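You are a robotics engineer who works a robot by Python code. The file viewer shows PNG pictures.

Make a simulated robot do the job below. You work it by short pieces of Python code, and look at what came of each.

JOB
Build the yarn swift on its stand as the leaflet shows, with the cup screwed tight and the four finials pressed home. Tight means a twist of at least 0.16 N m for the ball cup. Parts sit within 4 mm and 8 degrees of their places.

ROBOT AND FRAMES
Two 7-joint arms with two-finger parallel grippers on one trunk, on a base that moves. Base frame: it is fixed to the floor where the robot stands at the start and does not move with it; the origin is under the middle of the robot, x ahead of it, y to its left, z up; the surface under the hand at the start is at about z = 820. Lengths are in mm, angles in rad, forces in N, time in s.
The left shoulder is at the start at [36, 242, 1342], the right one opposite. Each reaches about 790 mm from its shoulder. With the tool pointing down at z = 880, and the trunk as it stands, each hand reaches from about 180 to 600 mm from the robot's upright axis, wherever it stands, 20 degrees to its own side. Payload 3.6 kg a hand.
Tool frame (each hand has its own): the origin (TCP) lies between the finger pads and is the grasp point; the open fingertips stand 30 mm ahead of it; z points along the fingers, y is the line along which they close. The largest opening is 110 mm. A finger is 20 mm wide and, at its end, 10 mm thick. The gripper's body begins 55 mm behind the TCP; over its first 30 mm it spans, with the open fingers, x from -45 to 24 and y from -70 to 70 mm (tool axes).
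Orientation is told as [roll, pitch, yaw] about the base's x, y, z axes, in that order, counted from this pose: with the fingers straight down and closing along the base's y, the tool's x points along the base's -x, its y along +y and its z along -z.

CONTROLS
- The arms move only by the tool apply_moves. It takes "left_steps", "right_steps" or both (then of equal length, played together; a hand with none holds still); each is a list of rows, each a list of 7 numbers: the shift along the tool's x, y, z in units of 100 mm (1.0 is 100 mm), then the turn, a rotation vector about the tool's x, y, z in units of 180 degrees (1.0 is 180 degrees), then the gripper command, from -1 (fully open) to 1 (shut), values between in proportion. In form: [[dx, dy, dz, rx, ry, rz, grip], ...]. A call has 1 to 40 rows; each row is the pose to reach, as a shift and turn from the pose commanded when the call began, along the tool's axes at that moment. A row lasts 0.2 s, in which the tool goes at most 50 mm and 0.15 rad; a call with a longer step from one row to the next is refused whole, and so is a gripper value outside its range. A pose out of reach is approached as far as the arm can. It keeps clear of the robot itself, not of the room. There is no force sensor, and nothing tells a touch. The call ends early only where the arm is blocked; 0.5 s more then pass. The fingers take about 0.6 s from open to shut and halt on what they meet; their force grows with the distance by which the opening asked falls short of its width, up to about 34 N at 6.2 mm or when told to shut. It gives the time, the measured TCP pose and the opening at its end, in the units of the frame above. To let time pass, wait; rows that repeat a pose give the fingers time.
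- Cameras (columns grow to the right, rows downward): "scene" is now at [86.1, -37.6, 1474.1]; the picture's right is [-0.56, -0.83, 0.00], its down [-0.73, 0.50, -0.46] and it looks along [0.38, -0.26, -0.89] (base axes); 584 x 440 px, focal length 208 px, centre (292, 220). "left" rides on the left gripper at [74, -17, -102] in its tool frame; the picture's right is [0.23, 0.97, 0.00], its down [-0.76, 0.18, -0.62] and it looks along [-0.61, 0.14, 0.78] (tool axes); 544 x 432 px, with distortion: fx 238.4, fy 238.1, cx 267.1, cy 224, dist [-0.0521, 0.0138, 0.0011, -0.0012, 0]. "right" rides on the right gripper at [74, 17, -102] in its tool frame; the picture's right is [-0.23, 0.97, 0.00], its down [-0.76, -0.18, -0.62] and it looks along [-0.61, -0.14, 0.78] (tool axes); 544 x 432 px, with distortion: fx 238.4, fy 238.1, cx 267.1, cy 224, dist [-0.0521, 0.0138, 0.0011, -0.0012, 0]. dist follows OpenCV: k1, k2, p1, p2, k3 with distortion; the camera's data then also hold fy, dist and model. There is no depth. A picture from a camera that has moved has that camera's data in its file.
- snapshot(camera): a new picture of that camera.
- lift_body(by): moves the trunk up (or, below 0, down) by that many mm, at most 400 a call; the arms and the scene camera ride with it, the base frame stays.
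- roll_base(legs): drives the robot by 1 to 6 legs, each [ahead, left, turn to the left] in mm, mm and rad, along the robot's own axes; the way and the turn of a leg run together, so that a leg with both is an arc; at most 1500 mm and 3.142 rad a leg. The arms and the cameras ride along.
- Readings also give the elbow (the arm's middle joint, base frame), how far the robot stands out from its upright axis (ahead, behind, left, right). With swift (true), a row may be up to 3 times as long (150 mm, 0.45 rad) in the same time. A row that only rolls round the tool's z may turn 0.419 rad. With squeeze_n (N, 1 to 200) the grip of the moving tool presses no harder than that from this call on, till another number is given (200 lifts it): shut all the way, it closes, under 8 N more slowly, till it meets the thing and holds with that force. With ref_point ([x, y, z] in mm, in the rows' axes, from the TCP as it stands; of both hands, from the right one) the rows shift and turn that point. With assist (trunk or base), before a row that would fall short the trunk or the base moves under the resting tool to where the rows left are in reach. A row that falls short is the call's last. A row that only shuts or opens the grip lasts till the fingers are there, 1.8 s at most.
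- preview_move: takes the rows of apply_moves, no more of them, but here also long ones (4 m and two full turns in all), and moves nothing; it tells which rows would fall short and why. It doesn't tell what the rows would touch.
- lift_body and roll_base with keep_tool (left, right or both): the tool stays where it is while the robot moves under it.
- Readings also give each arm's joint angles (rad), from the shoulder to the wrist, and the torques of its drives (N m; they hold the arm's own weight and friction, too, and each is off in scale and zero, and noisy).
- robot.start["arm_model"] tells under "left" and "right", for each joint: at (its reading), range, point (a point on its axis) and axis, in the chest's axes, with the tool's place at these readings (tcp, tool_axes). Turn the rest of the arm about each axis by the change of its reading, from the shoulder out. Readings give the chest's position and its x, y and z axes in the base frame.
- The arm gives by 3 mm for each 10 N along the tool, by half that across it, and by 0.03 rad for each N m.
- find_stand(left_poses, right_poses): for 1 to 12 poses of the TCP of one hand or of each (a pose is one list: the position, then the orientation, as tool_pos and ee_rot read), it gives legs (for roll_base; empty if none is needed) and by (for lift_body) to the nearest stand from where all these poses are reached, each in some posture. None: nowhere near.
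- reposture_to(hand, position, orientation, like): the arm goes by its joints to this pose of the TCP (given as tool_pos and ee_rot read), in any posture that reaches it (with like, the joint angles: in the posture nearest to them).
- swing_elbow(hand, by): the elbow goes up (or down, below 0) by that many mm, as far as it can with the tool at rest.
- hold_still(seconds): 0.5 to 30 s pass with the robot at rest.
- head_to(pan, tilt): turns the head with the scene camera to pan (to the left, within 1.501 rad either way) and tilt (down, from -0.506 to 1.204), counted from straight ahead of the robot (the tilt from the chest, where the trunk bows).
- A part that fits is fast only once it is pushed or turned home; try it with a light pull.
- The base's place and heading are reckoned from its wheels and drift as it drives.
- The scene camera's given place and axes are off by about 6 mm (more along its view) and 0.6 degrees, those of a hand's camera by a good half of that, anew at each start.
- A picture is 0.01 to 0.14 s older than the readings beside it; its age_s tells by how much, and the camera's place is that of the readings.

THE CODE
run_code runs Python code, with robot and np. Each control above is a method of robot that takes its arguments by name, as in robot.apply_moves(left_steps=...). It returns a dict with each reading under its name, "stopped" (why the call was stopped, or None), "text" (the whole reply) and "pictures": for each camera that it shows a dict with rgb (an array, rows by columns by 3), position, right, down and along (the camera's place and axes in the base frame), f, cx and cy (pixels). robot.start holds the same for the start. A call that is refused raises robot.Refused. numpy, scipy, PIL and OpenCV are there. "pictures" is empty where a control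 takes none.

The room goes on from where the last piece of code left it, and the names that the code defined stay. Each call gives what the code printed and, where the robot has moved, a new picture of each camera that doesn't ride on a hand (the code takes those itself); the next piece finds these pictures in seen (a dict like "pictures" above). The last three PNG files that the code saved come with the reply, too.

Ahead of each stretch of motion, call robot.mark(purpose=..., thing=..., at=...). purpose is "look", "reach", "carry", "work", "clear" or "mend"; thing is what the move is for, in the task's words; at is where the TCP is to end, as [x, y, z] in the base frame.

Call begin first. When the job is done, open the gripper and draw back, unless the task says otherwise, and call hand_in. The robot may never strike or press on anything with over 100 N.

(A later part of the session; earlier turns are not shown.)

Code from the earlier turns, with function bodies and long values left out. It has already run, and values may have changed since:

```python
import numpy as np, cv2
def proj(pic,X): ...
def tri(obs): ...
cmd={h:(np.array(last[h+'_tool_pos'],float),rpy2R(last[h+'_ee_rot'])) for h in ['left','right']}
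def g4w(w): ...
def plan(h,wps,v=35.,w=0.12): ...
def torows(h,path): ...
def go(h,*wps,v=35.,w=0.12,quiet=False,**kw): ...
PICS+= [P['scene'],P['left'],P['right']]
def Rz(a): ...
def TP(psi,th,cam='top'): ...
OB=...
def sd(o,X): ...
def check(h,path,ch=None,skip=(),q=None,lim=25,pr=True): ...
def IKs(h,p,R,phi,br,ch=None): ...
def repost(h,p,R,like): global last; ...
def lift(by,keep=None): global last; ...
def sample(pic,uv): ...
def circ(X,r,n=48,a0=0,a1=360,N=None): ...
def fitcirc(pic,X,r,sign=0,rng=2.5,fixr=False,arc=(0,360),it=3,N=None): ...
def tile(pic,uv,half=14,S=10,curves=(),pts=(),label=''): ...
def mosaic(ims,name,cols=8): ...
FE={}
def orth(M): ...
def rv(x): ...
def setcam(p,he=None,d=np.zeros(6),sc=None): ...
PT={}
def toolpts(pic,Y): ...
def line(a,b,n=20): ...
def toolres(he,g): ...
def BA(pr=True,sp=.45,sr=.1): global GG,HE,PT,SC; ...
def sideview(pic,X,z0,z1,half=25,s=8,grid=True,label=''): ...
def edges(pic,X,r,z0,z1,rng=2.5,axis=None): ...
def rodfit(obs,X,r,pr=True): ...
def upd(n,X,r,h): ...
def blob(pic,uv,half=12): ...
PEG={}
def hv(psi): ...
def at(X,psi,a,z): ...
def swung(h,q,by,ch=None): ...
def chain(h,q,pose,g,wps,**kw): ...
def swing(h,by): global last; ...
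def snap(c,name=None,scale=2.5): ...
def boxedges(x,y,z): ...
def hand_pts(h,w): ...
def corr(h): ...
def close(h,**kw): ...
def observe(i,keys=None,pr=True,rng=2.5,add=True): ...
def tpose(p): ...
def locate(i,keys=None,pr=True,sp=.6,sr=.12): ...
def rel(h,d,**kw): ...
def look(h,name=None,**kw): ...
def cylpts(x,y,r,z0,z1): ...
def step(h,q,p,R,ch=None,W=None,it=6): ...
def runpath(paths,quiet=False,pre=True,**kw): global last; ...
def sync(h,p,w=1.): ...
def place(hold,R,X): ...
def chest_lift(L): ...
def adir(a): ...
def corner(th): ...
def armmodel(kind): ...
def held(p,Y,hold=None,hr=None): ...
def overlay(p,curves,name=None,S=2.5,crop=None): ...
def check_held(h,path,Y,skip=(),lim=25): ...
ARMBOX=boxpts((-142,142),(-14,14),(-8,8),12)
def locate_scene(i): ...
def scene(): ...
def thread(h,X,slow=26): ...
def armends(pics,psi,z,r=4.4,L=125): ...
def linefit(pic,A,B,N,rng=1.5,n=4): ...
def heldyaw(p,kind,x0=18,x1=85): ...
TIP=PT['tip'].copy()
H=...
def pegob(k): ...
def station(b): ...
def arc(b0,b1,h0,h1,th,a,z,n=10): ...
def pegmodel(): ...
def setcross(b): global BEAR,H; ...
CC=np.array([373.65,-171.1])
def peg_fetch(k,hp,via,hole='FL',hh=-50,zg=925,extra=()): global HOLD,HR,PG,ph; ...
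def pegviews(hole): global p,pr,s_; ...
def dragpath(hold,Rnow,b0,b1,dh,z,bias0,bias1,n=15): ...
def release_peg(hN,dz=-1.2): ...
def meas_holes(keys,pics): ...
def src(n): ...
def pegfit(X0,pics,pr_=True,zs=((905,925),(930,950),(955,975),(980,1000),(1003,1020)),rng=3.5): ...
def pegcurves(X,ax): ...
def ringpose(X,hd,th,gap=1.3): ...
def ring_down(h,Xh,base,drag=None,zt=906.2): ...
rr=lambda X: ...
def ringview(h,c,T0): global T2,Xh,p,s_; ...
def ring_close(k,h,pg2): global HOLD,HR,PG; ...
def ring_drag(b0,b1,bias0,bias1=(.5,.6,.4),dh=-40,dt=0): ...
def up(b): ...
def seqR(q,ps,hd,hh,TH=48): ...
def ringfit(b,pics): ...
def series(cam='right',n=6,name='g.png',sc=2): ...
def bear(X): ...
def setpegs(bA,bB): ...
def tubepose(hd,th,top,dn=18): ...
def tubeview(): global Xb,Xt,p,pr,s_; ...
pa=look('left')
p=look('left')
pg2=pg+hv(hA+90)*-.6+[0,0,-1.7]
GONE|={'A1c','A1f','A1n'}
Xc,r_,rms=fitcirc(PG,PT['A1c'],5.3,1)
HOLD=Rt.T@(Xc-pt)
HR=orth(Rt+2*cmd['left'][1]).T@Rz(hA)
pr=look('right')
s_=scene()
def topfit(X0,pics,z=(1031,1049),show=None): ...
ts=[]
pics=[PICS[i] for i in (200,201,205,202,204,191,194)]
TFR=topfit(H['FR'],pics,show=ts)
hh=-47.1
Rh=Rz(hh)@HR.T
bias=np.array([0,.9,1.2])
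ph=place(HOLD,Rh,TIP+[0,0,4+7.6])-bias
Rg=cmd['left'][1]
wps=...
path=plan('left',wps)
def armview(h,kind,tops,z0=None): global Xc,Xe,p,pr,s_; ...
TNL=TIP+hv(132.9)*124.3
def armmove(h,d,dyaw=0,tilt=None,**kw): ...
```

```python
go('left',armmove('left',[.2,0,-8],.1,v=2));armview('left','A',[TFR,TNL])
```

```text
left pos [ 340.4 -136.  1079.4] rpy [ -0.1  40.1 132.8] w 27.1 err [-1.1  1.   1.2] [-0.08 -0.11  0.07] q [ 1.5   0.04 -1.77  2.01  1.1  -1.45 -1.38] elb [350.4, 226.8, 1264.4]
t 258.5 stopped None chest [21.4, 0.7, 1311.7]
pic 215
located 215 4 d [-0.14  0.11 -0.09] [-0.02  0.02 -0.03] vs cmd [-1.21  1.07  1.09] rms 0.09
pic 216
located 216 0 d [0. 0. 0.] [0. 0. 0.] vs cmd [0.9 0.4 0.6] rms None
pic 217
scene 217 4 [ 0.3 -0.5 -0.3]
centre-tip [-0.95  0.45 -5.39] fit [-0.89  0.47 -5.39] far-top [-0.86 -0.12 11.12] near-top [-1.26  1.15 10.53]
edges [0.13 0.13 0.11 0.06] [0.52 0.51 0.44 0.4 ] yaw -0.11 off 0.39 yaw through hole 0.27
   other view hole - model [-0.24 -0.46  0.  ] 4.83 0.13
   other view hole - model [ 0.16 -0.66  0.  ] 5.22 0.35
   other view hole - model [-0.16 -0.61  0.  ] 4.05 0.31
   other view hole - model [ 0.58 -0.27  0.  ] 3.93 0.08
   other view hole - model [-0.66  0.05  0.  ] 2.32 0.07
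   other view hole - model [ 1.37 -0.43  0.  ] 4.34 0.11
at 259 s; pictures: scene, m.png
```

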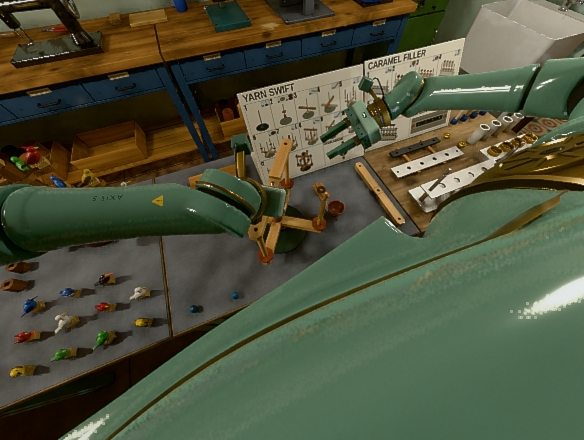

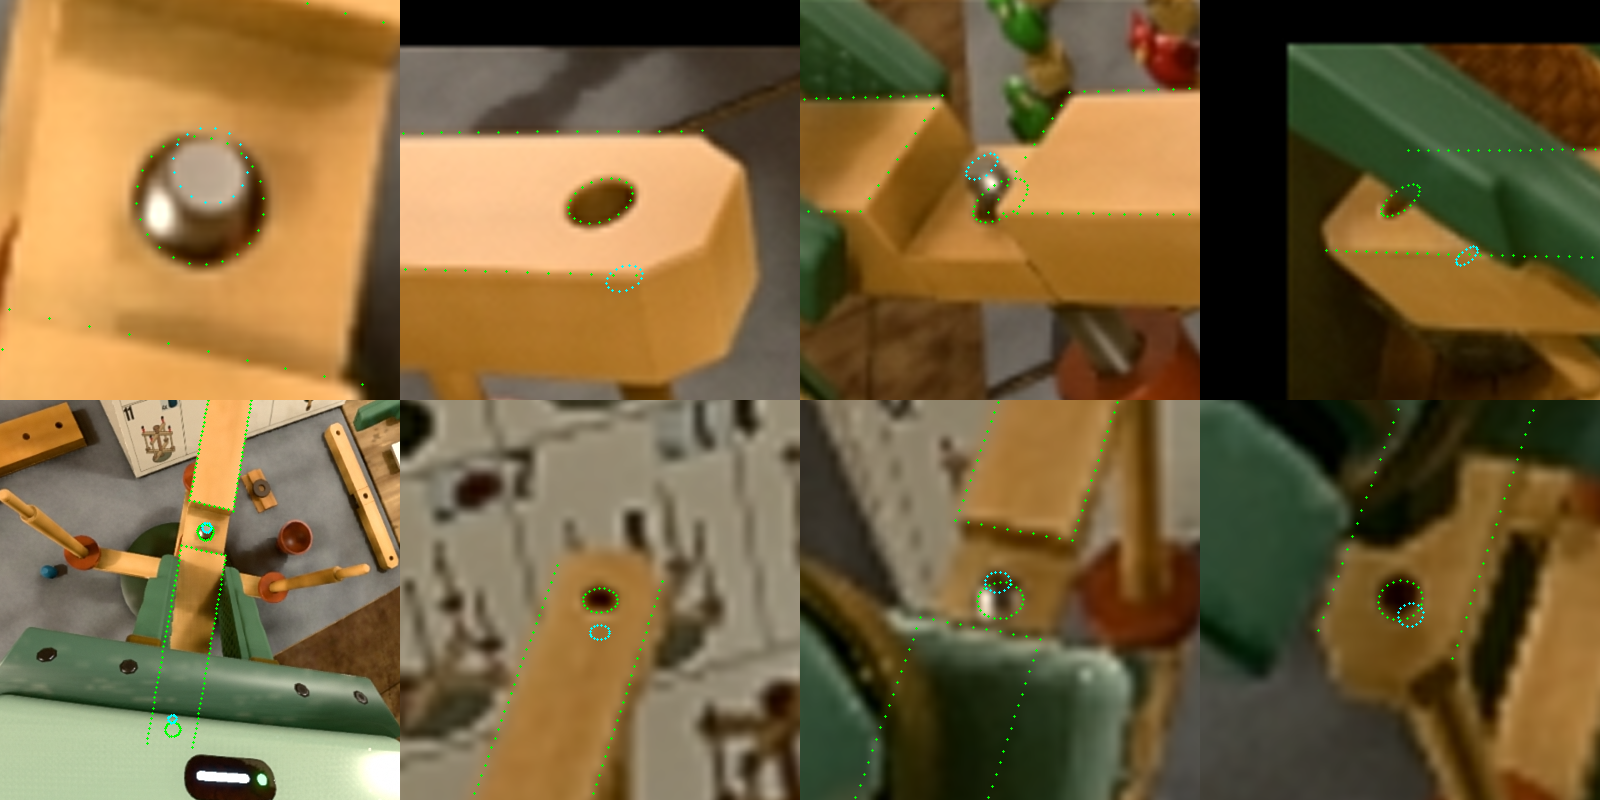

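```python
go('left',armmove('left',[.5,-.3,-1.]),armmove('left',[.5,-.3,-14],v=3));armview('left','A',[TFR,TNL])
```

```text
left pos [ 341.7 -137.4 1065.1] rpy [  0.1  40.1 132.8] w 27.1 err [-0.3 -0.1  0.9] [-0.14 -0.05 -0.01] q [ 1.47  0.04 -1.79  1.99  1.06 -1.43 -1.39] elb [349.4, 224.1, 1255.8]
t 260.0 stopped None chest [21.3, 0.9, 1311.7]
pic 218
located 218 4 d [-0.22  0.47 -0.05] [ 0.04  0.06 -0.01] vs cmd [-0.49  0.33  0.84] rms 0.08
pic 219
located 219 0 d [0. 0. 0.] [0. 0. 0.] vs cmd [0.8 0.5 0.7] rms None
pic 220
scene 220 4 [ 0.2 -0.4 -0.2]
centre-tip [  0.19  -0.62 -19.71] fit [  0.21  -0.53 -19.71] far-top [ 0.2  -1.27 -3.34] near-top [-0.01  0.16 -3.63]
edges [0.12 0.16 0.13 0.32] [0.53 0.49 0.39 0.34] yaw -0.02 off 0.33 yaw through hole 0.3
   other view hole - model [0.07 1.34 0.  ] 5.04 0.12
   other view hole - model [-0.99  2.76  0.  ] 4.22 0.55
   other view hole - model [-0.69 -0.14  0.  ] 3.92 0.32
   other view hole - model [ 0.67 -0.13  0.  ] 4.97 0.1
   other view hole - model [-1.1   2.23  0.  ] 3.35 0.14
   other view hole - model [-0.14 -0.8   0.  ] 3.82 0.27
at 260 s; pictures: scene, m.png
```

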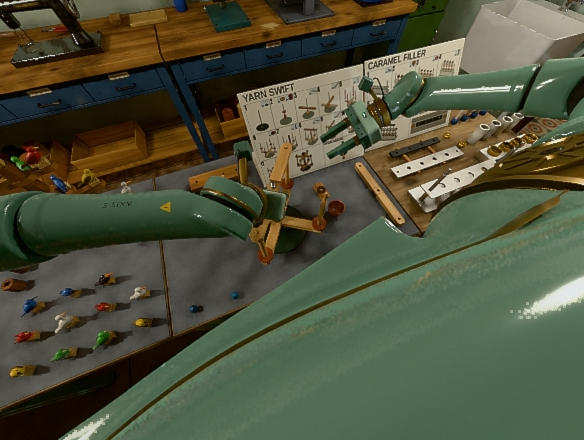

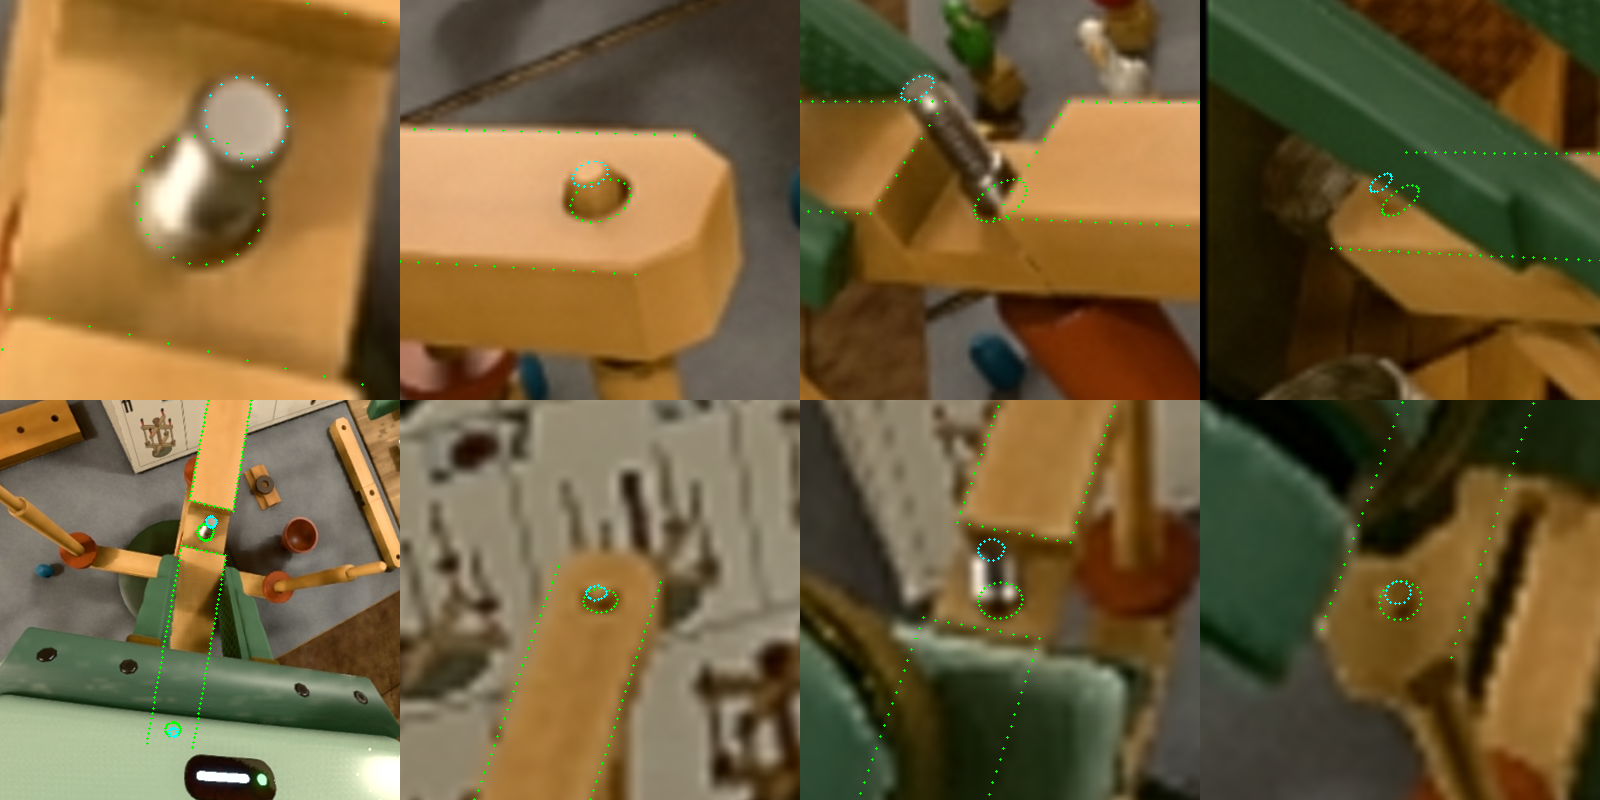

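```python
go('left',armmove('left',[0,.2,-8.6],v=3))
p=look('left');print(held(p,[0,0,0]),held(p,[125,0,8]),held(p,[-125,0,8]))
p0=cmd['left'][0];pb=p0-hv(-47.1)*72+[0,0,68]
w1=[dict(w=42,n=3),dict(p=p0-hv(-47.1)*10+[0,0,24],v=13),dict(p=pb,v=28)]
OB['UA']=('cap',H['NL'][:2],H['FR'][:2],17,1025.6,1041.6)
check('left',plan('left',w1)[3:],lim=30)
robot.mark(purpose='clear',thing='upper arm A',at=list(map(float,pb)))
go('left',*w1)
ser=series('right',4)
pa=look('left');pr=look('right');s_=scene()
def modelA(b,z=1033.2):
    return armmodel('A')@Rz(b).T+np.r_[TIP[:2],z]
mosaic([tile(pa,(272,216),216,2,[modelA(-47.1)]),tile(pr,(272,216),216,2,[modelA(-47.1)])],'m.png',2)
```

```text
left pos [ 341.8 -136.6 1056.2] rpy [ -0.1  40.1 132.8] w 27.1 err [-0.2  0.5  0.6] [-0.08 -0.11  0.07] q [ 1.45  0.04 -1.8   1.98  1.03 -1.42 -1.39] elb [347.5, 224.9, 1250.4]
t 260.9 stopped None chest [21.3, 0.8, 1311.7]
pic 221
located 221 4 d [-0.09  0.52  0.04] [ 0.01  0.03 -0.03] vs cmd [-0.26  0.98  0.62] rms 0.07
[ 374.16891881 -171.28628198 1033.32658055] [ 459.06460534 -263.0145447  1041.55143486] [ 289.25052718  -79.53981457 1041.10169978]
  rows 5 ikerr 0.0 margin [1.36 0.44 0.78 0.2  1.61 1.22 1.62] min|j6| 1.45 qend [ 1.6   0.13 -1.71  2.32  1.25 -1.64 -1.18] elbow [ 354.  255. 1299.]
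  clear: [(('fing', 'UA'), 4, 0), (('body', 'PNL'), 26, 0), (('fing', 'spindle'), 27, 0)]
Traceback (most recent call last):
  File "code154", line 8, in <module>
    go('left',*w1)
    ~~^^^^^^^^^^^^
  File "code5", line 47, in go
    return runpath({h:plan(h,wps,v,w)},quiet,**kw)
  File "code45", line 11, in runpath
    if 'every row is in reach' not in t: raise RuntimeError(t)
                                         ^^^^^^^^^^^^^^^^^^^^^
RuntimeError: left hand would fall short: row 8 (row 8: the arm would meet the robot's body; short by 8.0 mm and 0.0 rad; the last pose is in reach with the trunk moved by -50.0 mm; with assist the robot looks for a place from which the rows are in reach)
at 261 s; pictures: scene
```

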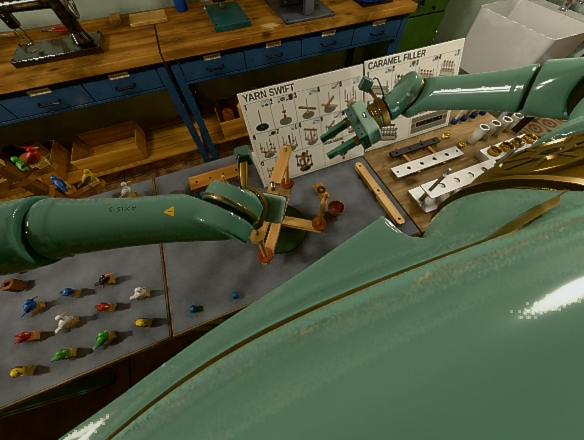

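```python
p0=cmd['left'][0];pb=np.array([352,-50,1125.])
w1=[dict(w=42,n=3),dict(p=p0-hv(-47.1)*6+[0,0,26],v=13),dict(p=pb,R=TP(-70,40),v=30)]
check('left',plan('left',w1)[3:],lim=30)
robot.mark(purpose='clear',thing='upper arm A',at=list(map(float,pb)))
go('left',*w1)
ser=series('right',4)
pa=look('left');pr=look('right');s_=scene()
def modelA(b,z=1033.2):
    return armmodel('A')@Rz(b).T+np.r_[TIP[:2],z]
mosaic([tile(pa,(272,216),216,2,[modelA(-47.1)]),tile(pr,(272,216),216,2,[modelA(-47.1)])],'m.png',2)
```

```text
rows 7 ikerr 0.0 margin [1.35 0.44 0.78 0.32 1.54 1.39 0.85] min|j6| 1.04 qend [ 1.62  0.45 -1.71  2.2   1.32 -1.04 -2.15] elbow [ 335.  351. 1304.]
  clear: [(('fing', 'UA'), 4, 0), (('body', 'PNL'), 23, 0), (('fing', 'spindle'), 25, 0), (('fing', 'tubeS'), 27, 0)]
left pos [ 352.1  -50.1 1126.5] rpy [ -0.1  39.8 109.9] w 41.7 err [ 0.1 -0.1  1.5] [ 0.18  0.02 -0.07] q [ 1.64  0.45 -1.72  2.2   1.32 -1.02 -2.15] elb [333.3, 350.2, 1307.9]
t 263.5 stopped None chest [21.7, -1.1, 1312.9]
['', '', '', ''] moving px 0
pic 222
located 222 2 d [-0.01  0.13 -0.19] [0.09 0.01 0.  ] vs cmd [0.09 0.03 1.31] rms 0.04
pic 223
located 223 0 d [0. 0. 0.] [0. 0. 0.] vs cmd [ 0.8 -1.  -0.4] rms None
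pic 224
scene 224 4 [ 0.2 -0.4 -0.2]
at 264 s; pictures: scene, g.png, m.png
```

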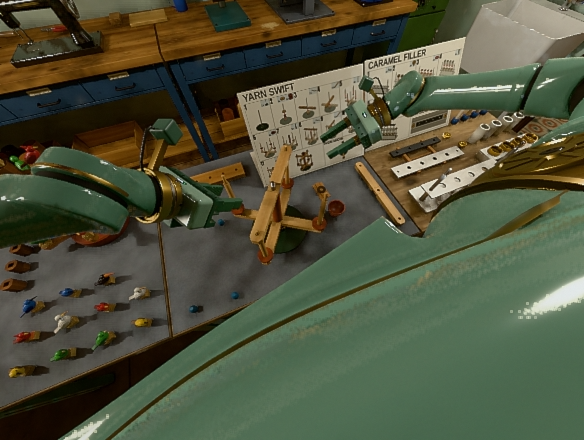

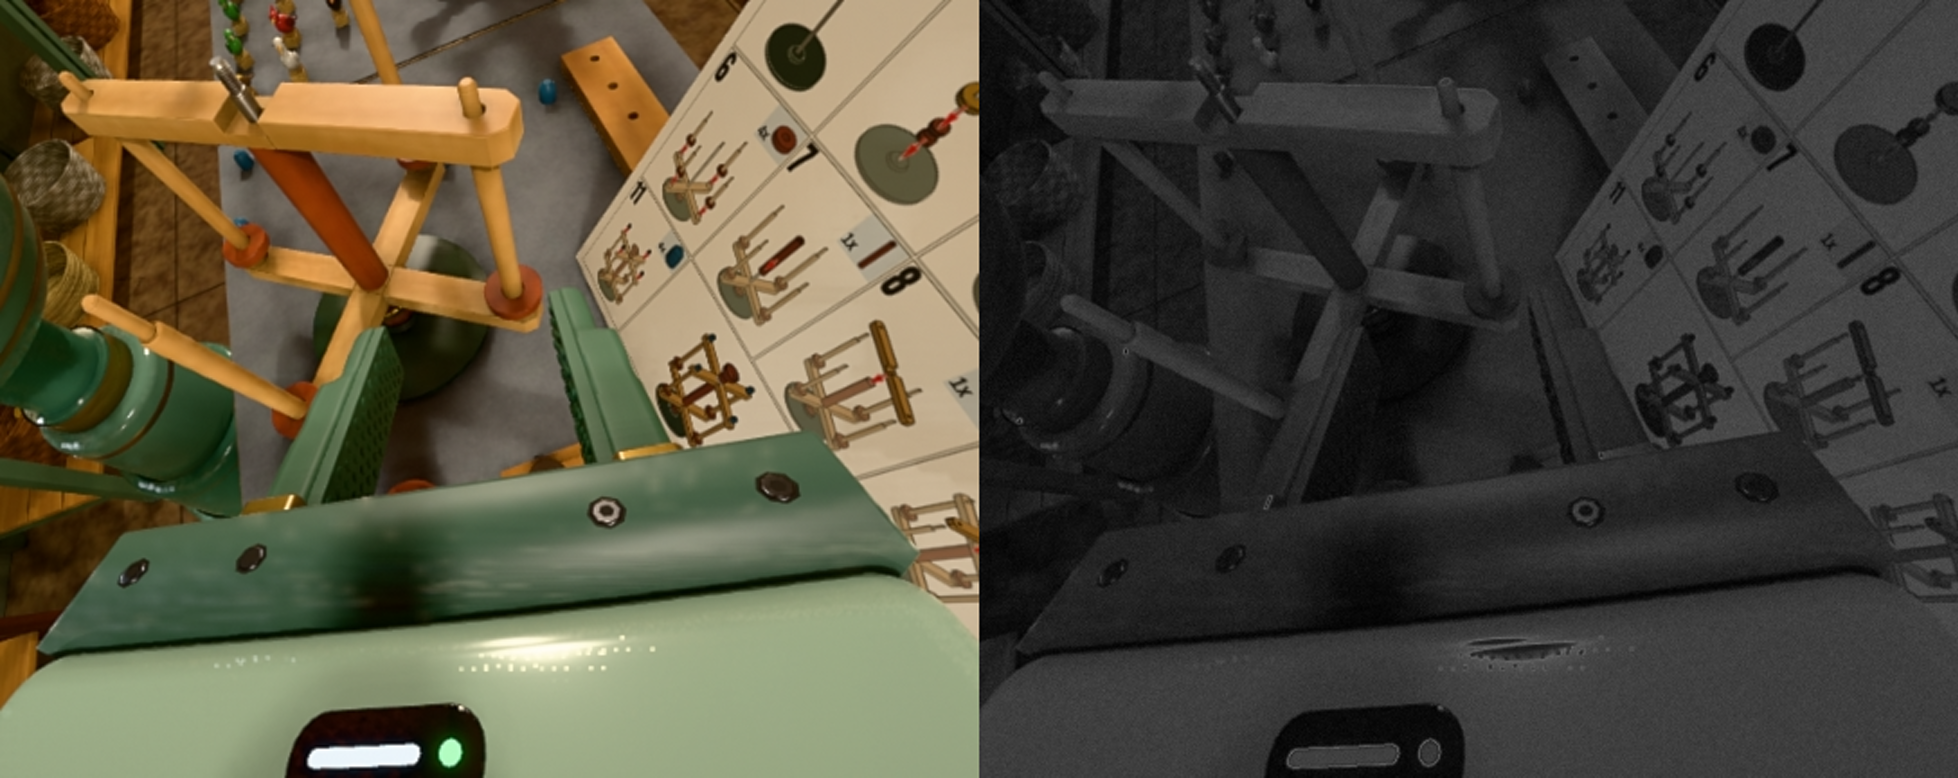

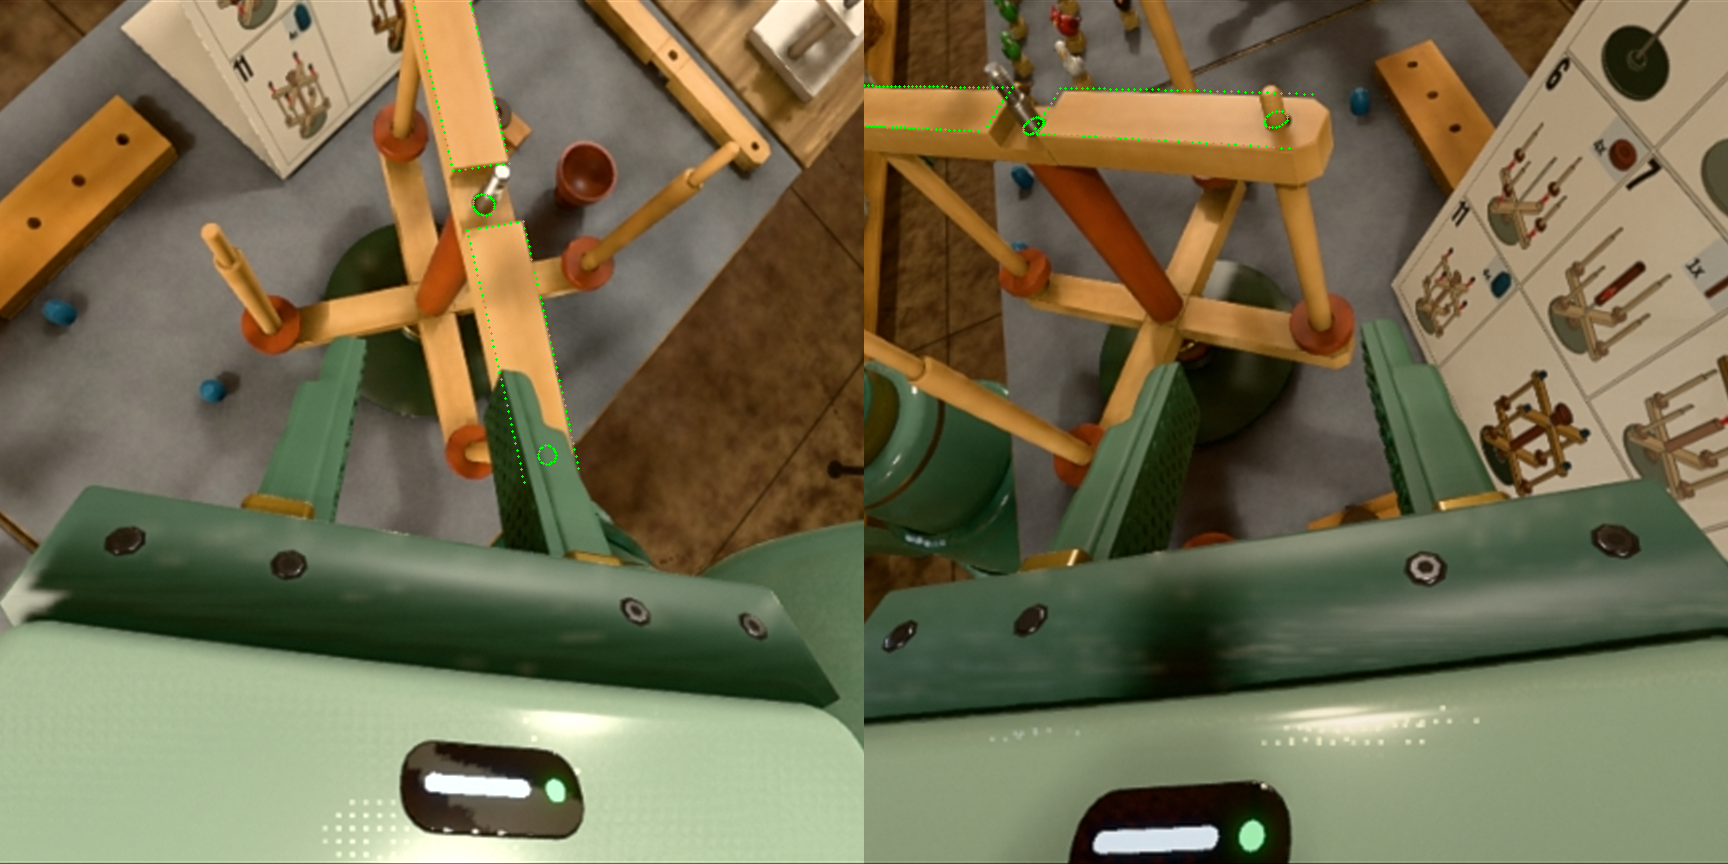

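```python
ts=[];pics=[PICS[i] for i in (222,223,224,200,221,209,204)]
TFL=topfit(H['FL'],pics,show=ts);TNR=topfit(H['NR'],pics,show=ts)
print(np.degrees(np.arctan2(*(TFL-TNR)[:2][::-1])),np.linalg.norm(TFL-TNR),(TFL+TNR)/2-TIP)
mosaic(ts,'m.png',7)
hB=adir('B2');cB=(PT['B2f']+PT['B2n'])/2;print(hB,cB)
for TH in (0,10):
    a_,dn=corner(TH) if TH else (0,30);off=31+(0 if TH==0 else -5+a_)
    pg=at(cB,hB,32,819.8+1.8+dn);Rg=TP(hB,TH)
    w2=[dict(p=[335,-465,1010],R=TP(35,30)),dict(p=pg+[0,0,60],R=Rg,w=44),dict(p=pg+[0,0,22],v=25)]
    print(TH);path=plan('right',w2+[dict(p=pg)]);q=check('right',path,lim=35)
    hh=43.3;Rh=TP(hh,TH);ph=at(CC,hh,32,1066+1.8+dn)
    w3=[dict(p=pg+[0,0,30],v=15),dict(p=[290,-420,1090]),dict(p=[335,-260,1122],R=TP(30,TH)),dict(p=ph+[0,0,12],R=Rh),dict(p=ph),dict(p=ph-[0,0,40.4])]
    chain('right',q,(pg,Rg),g4w(27),w3,lim=35)
    path=plan('right',w2+[dict(p=pg)]+w3);print(len(path));print(robot.preview_move(right_steps=torows('right',path[::-2][::-1]))['text'][:400])
```

```text
[ 464.48  -84.85 1053.6 ] r 125.56 b 43.68 [(0.73, 3.51), (-0.48, 3.12), (0.34, 3.78), (-0.55, 4.16), (0.2, 3.49), (0.22, 4.82)]
[ 282.74 -257.85 1053.6 ] r 125.35 b -136.5 [(-0.24, 3.82), (-0.11, 4.05), (-0.1, 3.76), (-0.12, 3.96), (0.1, 3.93), (0.0, 3.89), (-0.35, 4.16)]
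43.58879324380794 250.91514861905767 [-0.05935233  0.21159387 -8.21990787]
-12.141106700685645 [ 292.97959609 -540.53001387  835.38337046]
0
  rows 19 ikerr 0.0 margin [1.18 0.74 1.49 0.53 0.8  1.94 1.14] min|j6| 0.43 qend [ 0.03  1.44 -0.78  1.63 -2.07  0.92  0.18] elbow [  60. -549. 1249.]
  clear: [(('fing', 'table'), 2, 18), (('fing', 'B2'), 5, 18)]
  rows 21 ikerr 0.0 margin [0.13 0.09 1.77 0.17 0.82 1.34 2.57] min|j6| 0.92 qend [-1.03  2.48  0.75  2.22 -1.85  1.12  0.33] elbow [ 279. -419. 1414.]
  clear: [(('fing', 'B2'), 1, 0), (('fing', 'UA'), 5, 20), (('fing', 'tubeS'), 12, 20), (('fing', 'table'), 17, 0), (('fing', 'spindle'), 19, 20)]
40
every row is in reach
10
  rows 18 ikerr 0.0 margin [1.22 0.73 1.49 0.52 0.68 1.96 1.14] min|j6| 0.36 qend [ 0.07  1.52 -0.95  1.72 -2.18  0.6   0.52] elbow [  59. -553. 1272.]
  clear: [(('fing', 'table'), 2, 17), (('fing', 'B2'), 5, 17)]
  rows 21 ikerr 0.0 margin [0.17 0.17 1.62 0.07 0.68 1.59 2.32] min|j6| 0.6 qend [-0.98  2.39  0.68  2.32 -2.01  0.95  0.5 ] elbow [ 261. -441. 1415.]
  clear: [(('fing', 'UA'), 0, 20), (('fing', 'B2'), 1, 0), (('fing', 'tubeS'), 9, 20), (('fing', 'spindle'), 17, 19), (('fing', 'table'), 17, 0)]
39
every row is in reach
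at 264 s; pictures: scene
```

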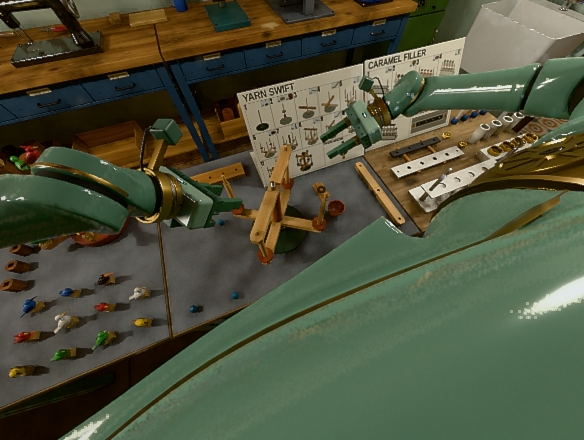

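```python
TH=0;dn=30
pg=at(cB,hB,33,819.8+1.8+dn);Rg=TP(hB,TH)
w2=[dict(p=[335,-465,1010],R=TP(35,30)),dict(p=pg+[0,0,60],R=Rg,w=44),dict(p=pg+[0,0,22],v=25)]
q=check('right',plan('right',w2+[dict(p=pg)]),lim=0)
hh=43.4;Rh=TP(hh,TH);ph=at(CC,hh,33,1066+1.8+dn)
for name,w3 in (('a',[dict(p=pg+[0,0,30],v=15),dict(p=[290,-420,1090]),dict(p=[335,-260,1122],R=TP(30,TH)),dict(p=ph+[0,0,12],R=Rh),dict(p=ph),dict(p=ph-[0,0,40.4])]),
  ('b',[dict(p=pg+[0,0,30],v=15),dict(p=[325,-440,950]),dict(p=[335,-380,1110]),dict(p=[345,-260,1122],R=TP(30,TH)),dict(p=ph+[0,0,12],R=Rh),dict(p=ph),dict(p=ph-[0,0,40.4])])):
  for by in (0,-40,-80):
    q1=swung('right',q,by);print(name,by,np.round(q1,2))
    chain('right',q1,(pg,Rg),g4w(27),w3,lim=0)
mosaic(ts,'m.png',7);print([t.shape for t in ts])
```

```text
rows 19 ikerr 0.0 margin [1.18 0.74 1.49 0.53 0.8  1.94 1.14] min|j6| 0.43 qend [ 0.03  1.44 -0.78  1.63 -2.06  0.92  0.19] elbow [  60. -549. 1250.]
  clear: []
a 0 [ 0.03  1.44 -0.78  1.63 -2.06  0.92  0.19]
  rows 21 ikerr 0.0 margin [0.13 0.09 1.77 0.17 0.82 1.34 2.57] min|j6| 0.91 qend [-1.02  2.48  0.75  2.22 -1.85  1.12  0.33] elbow [ 279. -420. 1414.]
  clear: []
a -40 [-0.38  1.26 -0.18  1.63 -2.27  1.16  0.03]
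  rows 21 ikerr 0.0 margin [0.12 0.1  1.74 0.17 0.45 0.87 2.68] min|j6| 1.12 qend [-1.03  2.47  0.76  2.22 -1.85  1.13  0.33] elbow [ 278. -421. 1412.]
  clear: []
a -80 [-0.41  1.09  0.03  1.63 -2.46  1.37 -0.13]
  rows 21 ikerr 0.0 margin [0.12 0.1  1.74 0.17 0.43 0.87 2.68] min|j6| 1.13 qend [-1.03  2.47  0.76  2.22 -1.85  1.13  0.33] elbow [ 279. -421. 1412.]
  clear: []
b 0 [ 0.03  1.44 -0.78  1.63 -2.06  0.92  0.19]
  rows 23 ikerr 0.0 margin [1.17 1.03 1.22 0.23 0.36 0.59 2.69] min|j6| 0.91 qend [ 1.23  0.88 -1.34  2.22 -2.51  2.03 -0.13] elbow [ 247. -464. 1231.]
  clear: []
b -40 [-0.38  1.26 -0.18  1.63 -2.27  1.16  0.03]
  rows 23 ikerr 0.0 margin [0.59 1.17 1.23 0.23 0.35 0.57 2.76] min|j6| 1.12 qend [ 1.22  0.88 -1.34  2.22 -2.51  2.04 -0.13] elbow [ 247. -464. 1230.]
  clear: []
b -80 [-0.41  1.09  0.03  1.63 -2.46  1.37 -0.13]
  rows 23 ikerr 0.0 margin [0.63 1.19 1.23 0.23 0.34 0.57 2.77] min|j6| 1.37 qend [ 1.22  0.88 -1.34  2.22 -2.51  2.04 -0.13] elbow [ 247. -464. 1230.]
  clear: []
[(300, 300, 3), (300, 300, 3), (300, 300, 3), (300, 300, 3), (300, 300, 3), (300, 300, 3), (300, 300, 3), (300, 300, 3), (300, 300, 3), (300, 300, 3), (300, 300, 3), (300, 300, 3), (300, 300, 3)]
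at 264 s; pictures: none, as the robot has not moved
```

```python
robot.mark(purpose='reach',thing='upper arm B',at=list(map(float,pg)))
go('right',*w2)
p=look('right');s_=scene();pt,Rt=tpose(p)
Xc=fitcirc(p,PT['B2c'],5.25,1);print(Xc,PT['B2c'])
print('centre in hand frame',np.round([(Xc[0]-pt)@hv(hB),(Xc[0]-pt)@hv(hB+90)],2),'z',pt[2]-pg[2],'yaw',np.degrees(np.arctan2(Rt[1,1],Rt[0,1]))+90-hB)
mosaic([tile(p,(272,216),216,2,[armmodel('B')@Rz(hB).T+PT['B2c']])],'m.png',1);mosaic(ts,'g.png',5)
```

```text
right pos [ 260.8 -533.8  873.6] rpy [ -0.3  -0.5 167.9] w 44.3 err [ 0.1 -0.2  0. ] [0.38 0.39 0.07] q [ 0.15  1.53 -0.91  1.7  -2.    0.91  0.2 ] elb [63.2, -551.9, 1274.1]
t 267.7 stopped None chest [21.5, 0.4, 1311.8]
pic 225
located 225 1 d [ 0.09 -0.2  -0.06] [-0.01 -0.   -0.  ] vs cmd [ 0.17 -0.41 -0.06] rms 0.01
pic 226
scene 226 3 [ 0.3 -0.5 -0.2]
(array([ 292.98093623, -540.62092936,  835.4217458 ]), 5.412821486471304, 0.13048555216492463) [ 292.98406448 -540.60495077  835.4217458 ]
centre in hand frame [32.77  0.28] z 21.937812450229444 yaw 0.06865727825858947
at 268 s; pictures: scene, m.png, g.png
```

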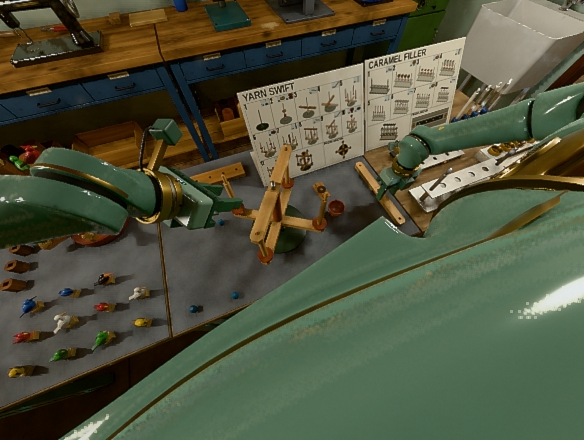

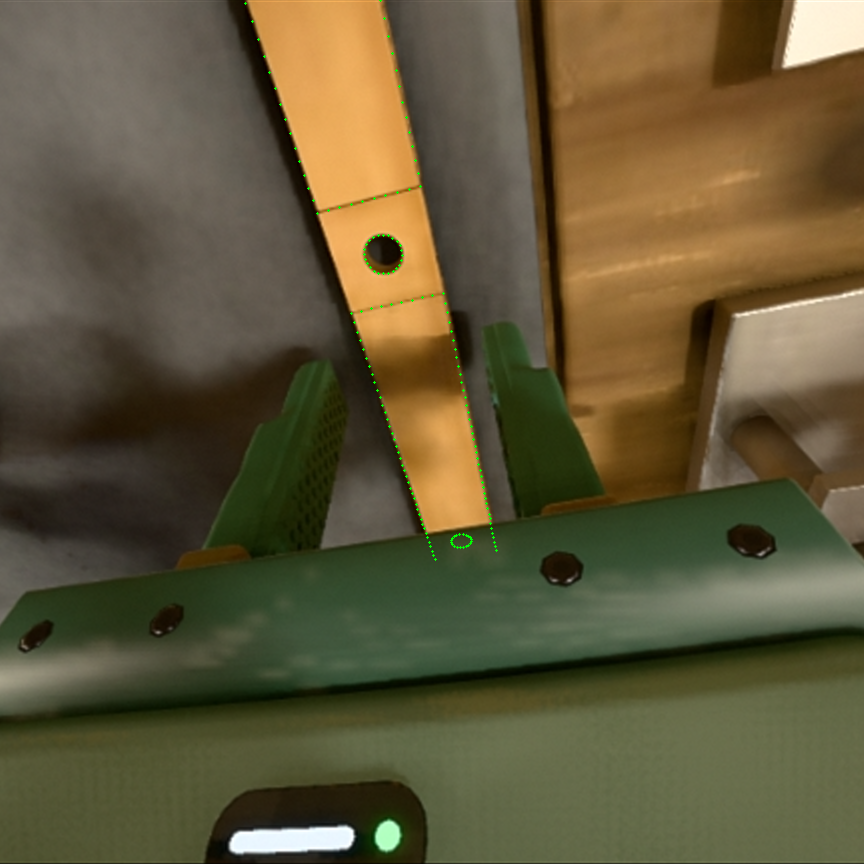

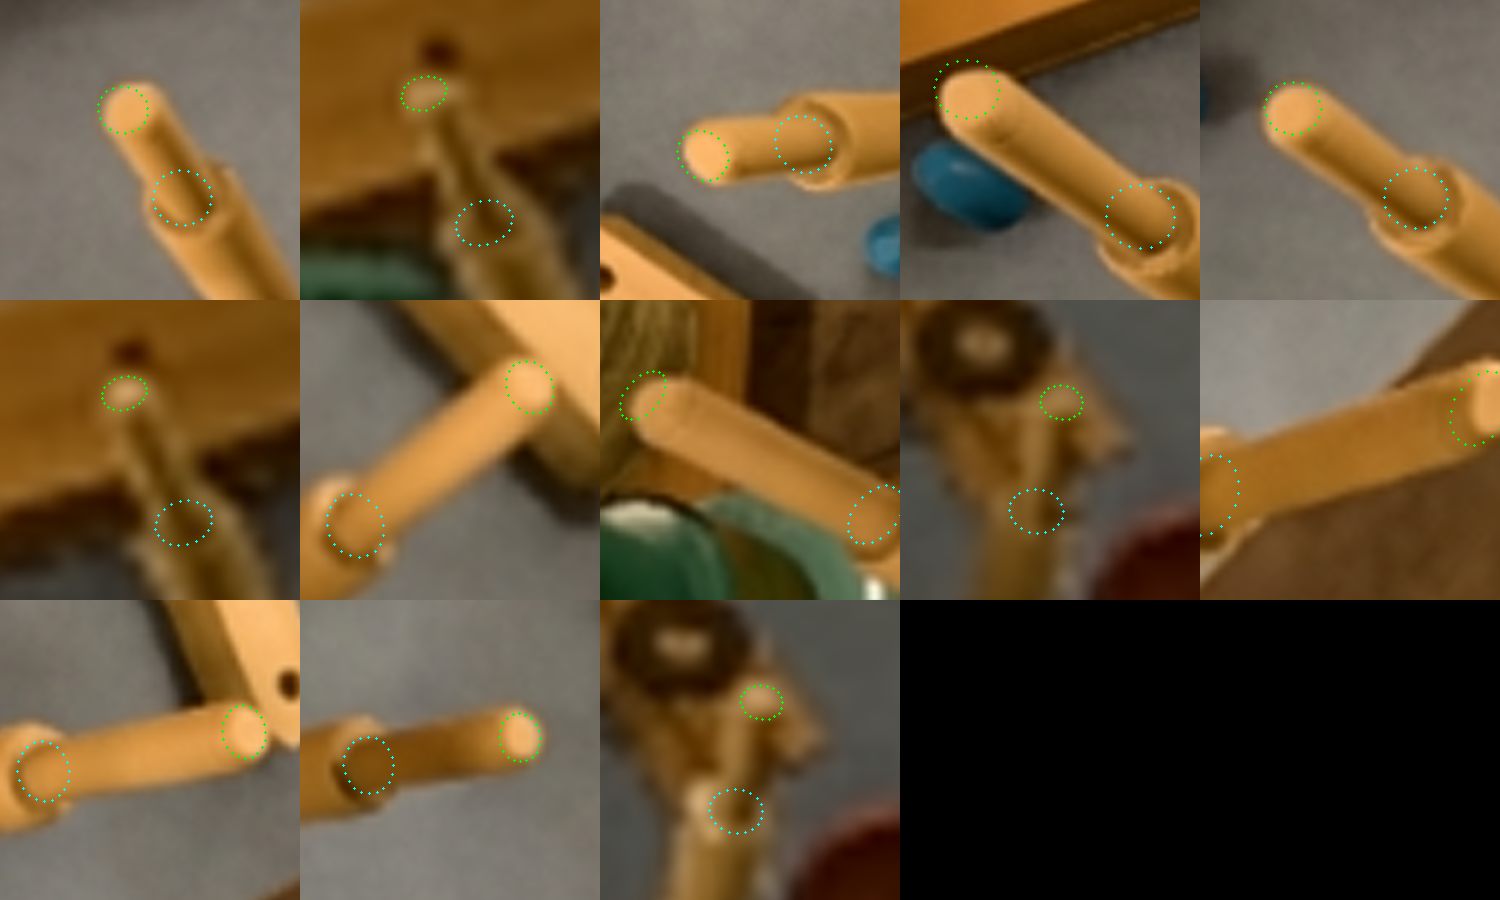

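```python
pg2=pg+hv(hB+90)*.3+[0,0,0]
go('right',dict(p=pg2+[0,0,8],v=16),dict(p=pg2,v=6),quiet=True);close('right')
PG=look('right',keys=['B2c']);pt,Rt=tpose(PG)
GONE|={'B2c','B2f','B2n'};OB.pop('B2')
Xc,r_,rms=fitcirc(PG,PT['B2c'],5.3,1);print(Xc,r_,rms)
HOLD=Rt.T@(Xc-pt);HR=orth(Rt+2*cmd['right'][1]).T@Rz(hB);print(HOLD)
heldyaw(PG,'B',16,55);am=armmodel('B')
hh=43.5;Rh=Rz(hh)@HR.T;bias=np.array([.4,-.2,.7]);Rg=cmd['right'][1]
ph=place(HOLD,Rh,TIP+[0,0,4+15.6])-bias
w3=[dict(p=pg2+[0,0,28],v=14),dict(p=[322,-455,955]),dict(p=[335,-395,1108]),dict(p=[348,-270,1122],R=Rz(40)@Rg),dict(p=ph+[0,-3,14],R=Rh,v=28),dict(p=ph,v=7)]
path=plan('right',w3);check('right',path,lim=35,skip=('table',));check_held('right',path,(ARMBOX-[0,0,8])@HR.T+HOLD,lim=45)
print(robot.preview_move(right_steps=torows('right',path+[(ph-[0,0,40],Rh,1)]))['text'][:400])
L_=np.concatenate([v@cmd['left'][1].T+cmd['left'][0] for v in hand_pts('left',42).values()])
from scipy.spatial import cKDTree
kt=cKDTree(L_)
print('to left hand',min(kt.query(np.concatenate([v for v in hand_pts('right',28).values()]+[(ARMBOX-[0,0,8])@HR.T+HOLD])@R.T+P)[0].min() for P,R,g in path))
mosaic([tile(PG,(272,216),216,2,[held(PG,am)])],'m.png',1)
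```

```text
right pos [ 260.6 -533.   851.7] rpy [  0.    0.1 167.9] w 27.2 err [-0.2  0.3  0.1] [-0.02 -0.11  0.02] q [ 0.15  1.46 -0.91  1.64 -2.04  0.89  0.2 ] elb [64.4, -550.4, 1255.1]
t 269.3 stopped None chest [21.6, 0.2, 1311.8]
pic 227
located 227 1 d [ 0.75 -0.83 -0.41] [-0.01  0.   -0.01] vs cmd [ 0.57 -0.53 -0.31] rms 0.04
[ 292.97229484 -540.59460437  835.4217458 ] 5.445148089817855 0.0950533193508423
[32.30892106 -0.03630368 15.93174337]
edges [ 0.21 -0.75 -0.78 -0.8 ] [-0.36 -0.4  -0.45 -0.48] yaw -1.01 off 0.15 yaw through hole -0.79
  rows 23 ikerr 0.0 margin [1.3  1.03 1.28 0.25 0.37 0.58 2.7 ] min|j6| 0.9 qend [ 1.3   0.88 -1.29  2.25 -2.45  2.13 -0.17] elbow [ 253. -464. 1248.]
  clear: [(('fing', 'spindle'), 18, 22), (('fing', 'UA'), 26, 22)]
  clear: [(('held', 'spindle'), 2, 22), (('held', 'PNR'), 10, 22), (('held', 'PFL'), 10, 22), (('held', 'table'), 14, 0), (('held', 'UA'), 23, 22), (('held', 'leaflet'), 26, 0), (('held', 'PFR'), 30, 14), (('held', 'tubeS'), 39, 22)]
every row is in reach
to left hand 55.7319464752878
at 269 s; pictures: scene, m.png
```

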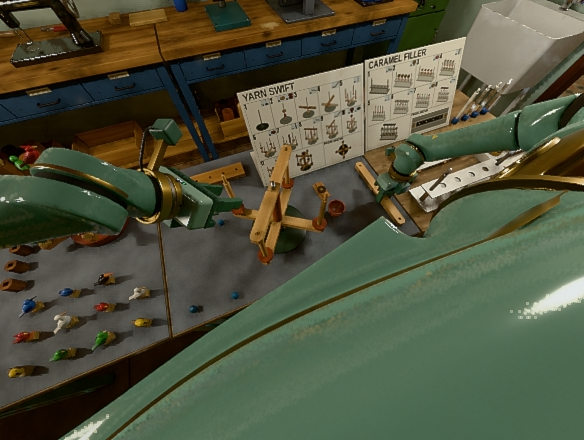

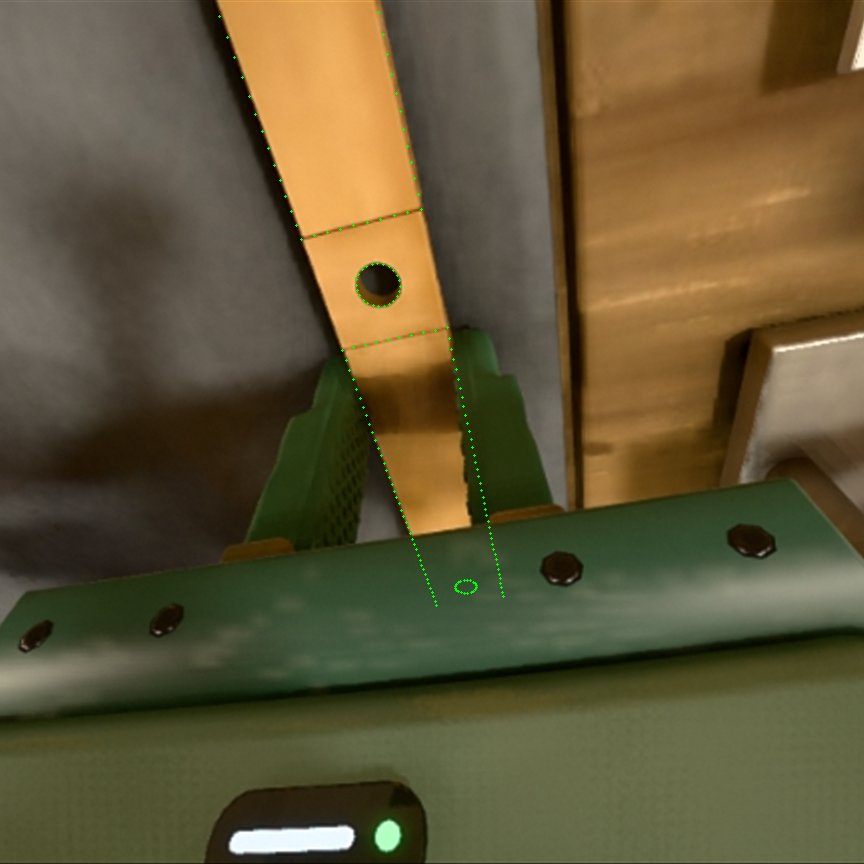

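```python
robot.mark(purpose='carry',thing='upper arm B',at=list(map(float,place(HOLD,Rh,np.r_[TIP[:2],1041.2]))))
go('right',*w3)
def armview(h,kind,tops,z0=None):
    global p,pr,s_,Xc,Xe
    o='right' if h=='left' else 'left';zt=8 if kind=='A' else 0;am=armmodel(kind)
    p=look(h);pr=look(o);s_=scene();Xc=held(p,[0,0,0]);Xe=[held(p,[125,0,zt]),held(p,[-125,0,zt])]
    print('centre-tip',np.round(Xc-TIP,2),'fit',np.round(fitcirc(p,Xc,5.3,1)[0]-TIP,2),'far-top',np.round(Xe[0]-tops[0],2),'near-top',np.round(Xe[1]-tops[1],2));heldyaw(p,kind,16,55)
    for nm,X,r,T in (('far',Xe[0],4.4,tops[0]),('centre',Xc,5.3,TIP),('near',Xe[1],4.4,tops[1])):
        ob=[]
        for q_ in (pr,s_,p):
            uv=proj(q_,X)
            if 5<uv[0]<q_['rgb'].shape[1]-5 and 5<uv[1]<(420 if q_ is s_ else 250):
                f_=fitcirc(q_,X,r,1,2.5);print('  ',nm,q_.get('hand','scene'),'hole - pin',np.round(f_[0]-T,2),round(f_[1],2),round(f_[2],2))
    c=[held(p,am),np.concatenate([circ(TIP,3,16)[0]]+[circ(T,2.6,16)[0] for T in tops])]
    mosaic([tile(p,proj(p,Xc),25,8,c),tile(pr,proj(pr,Xe[0]),40,5,c),tile(pr,proj(pr,Xc),40,5,c),tile(pr,proj(pr,Xe[1]),40,5,c),tile(p,(272,216),200,1,c),tile(s_,proj(s_,Xe[0]),20,10,c),tile(s_,proj(s_,Xc),20,10,c),tile(s_,proj(s_,Xe[1]),20,10,c)],'m.png',4)
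armview('right','B',[TFL,TNR])
```

```text
right pos [ 348.9 -193.4 1098.8] rpy [  -0.3    0.1 -136.4] w 27.2 err [-1.   0.2  2.2] [0.26 0.14 0.08] q [ 1.22  0.86 -1.19  2.25 -2.53  2.22 -0.24] elb [247.8, -460.7, 1231.9]
t 274.8 stopped None chest [21.4, -0.4, 1314.1]
pic 228
located 228 1 d [ 0.48 -0.04  0.02] [-0.01 -0.09  0.06] vs cmd [-0.47  0.2   2.19] rms 0.05
pic 229
located 229 0 d [0. 0. 0.] [0. 0. 0.] vs cmd [-0.1  0.3  1.6] rms None
pic 230
Traceback (most recent call last):
  File "code56", line 24, in scene
    snap('scene');return locate_scene(len(PICS)-1)
                         ~~~~~~~~~~~~^^^^^^^^^^^^^
  File "code56", line 22, in locate_scene
    s=least_squares(f,np.zeros(6));p['d']=s.x*[1,1,1,.01,.01,.01];setcam(p,d=p['d']);print('scene',i,len(ks),np.round(p['d'][:3],1));return p
  File "code56", line 20, in f
    setcam(p,d=d*[1,1,1,.01,.01,.01]);e=(proj(p,X)-uv).ravel()/.2
                                         ~~~~^^^^^
  File "code2", line 21, in proj
    return uv.reshape(sh+(2,))
           ~~~~~~~~~~^^^^^^^^^
ValueError: cannot reshape array of size 0 into shape (2,)
at 275 s; pictures: scene
```

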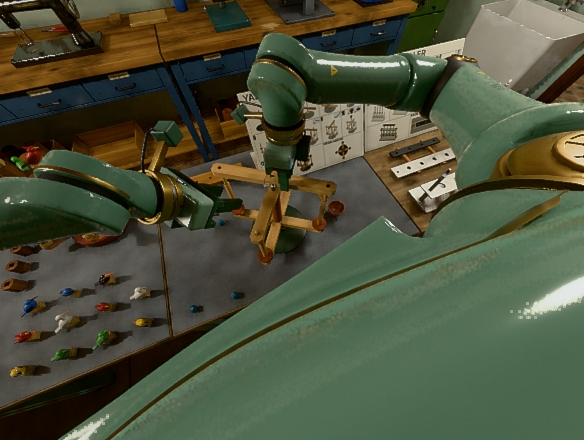

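```python
src('locate_scene')
good=[i for i in list(range(145,148))+[151,153,155,157,159,160,162,172,173,182,183,191,194,209,212,215,218,221] if 'hand' in PICS[i]]
for j,k in enumerate(['peg1','peg2','peg3','peg4']):
    X0=PEG[k]+[0,0,839.8];ob=[];rr_=[]
    for i in good:
        q_=PICS[i];uv=proj(q_,X0)
        if not(10<uv[0]<534 and 10<uv[1]<215): continue
        X,r2,rms=fitcirc(q_,X0,4.5,1,2.5)
        if rms<.25 and abs(r2-4.4)<.6 and np.linalg.norm(X-X0)<2: ob.append((q_,proj(q_,X)));rr_.append(r2)
    X,e=tri(ob);print(k,len(ob),np.round(X,2),np.round(X-X0,2),np.round(np.median(rr_),2),np.round(np.sqrt(np.mean(np.array(e)**2)),2))
    PT['rk%d'%j]=X;FE['rk%d'%j]=(839.8,4.4,1)
def scene():
    q_=snap('scene')
    try: return locate_scene(len(PICS)-1)
    except ValueError: print('scene: no landmarks');q_['d']=np.zeros(6);setcam(q_);return q_
armview('right','B',[TFL,TNR])
```

```text
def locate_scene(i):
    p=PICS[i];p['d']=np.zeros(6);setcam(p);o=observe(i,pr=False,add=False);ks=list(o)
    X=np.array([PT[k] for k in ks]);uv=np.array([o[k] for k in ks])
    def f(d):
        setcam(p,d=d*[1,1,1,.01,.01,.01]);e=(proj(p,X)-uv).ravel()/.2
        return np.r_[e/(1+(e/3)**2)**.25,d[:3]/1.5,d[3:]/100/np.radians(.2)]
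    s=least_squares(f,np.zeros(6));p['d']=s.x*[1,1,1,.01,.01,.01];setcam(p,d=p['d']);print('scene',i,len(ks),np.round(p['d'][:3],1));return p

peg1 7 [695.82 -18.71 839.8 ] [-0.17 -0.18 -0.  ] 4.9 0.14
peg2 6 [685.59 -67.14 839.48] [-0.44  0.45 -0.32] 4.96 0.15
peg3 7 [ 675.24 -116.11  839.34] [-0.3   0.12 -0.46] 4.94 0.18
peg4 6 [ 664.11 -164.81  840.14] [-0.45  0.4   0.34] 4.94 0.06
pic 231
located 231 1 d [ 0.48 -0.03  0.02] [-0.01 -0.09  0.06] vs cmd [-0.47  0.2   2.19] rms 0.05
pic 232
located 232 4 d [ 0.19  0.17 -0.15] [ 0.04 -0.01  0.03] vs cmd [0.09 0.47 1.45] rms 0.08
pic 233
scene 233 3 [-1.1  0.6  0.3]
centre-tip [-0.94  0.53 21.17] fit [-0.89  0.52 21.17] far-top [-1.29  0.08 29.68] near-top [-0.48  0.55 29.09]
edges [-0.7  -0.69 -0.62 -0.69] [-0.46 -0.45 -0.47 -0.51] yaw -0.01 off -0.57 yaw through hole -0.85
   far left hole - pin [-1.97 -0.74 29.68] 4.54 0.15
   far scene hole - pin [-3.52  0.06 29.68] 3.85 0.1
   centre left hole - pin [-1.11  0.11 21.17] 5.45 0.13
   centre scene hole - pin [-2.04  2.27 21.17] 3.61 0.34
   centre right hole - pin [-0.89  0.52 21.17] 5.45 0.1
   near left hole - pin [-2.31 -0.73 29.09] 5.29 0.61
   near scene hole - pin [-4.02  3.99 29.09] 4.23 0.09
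at 275 s; pictures: m.png
```

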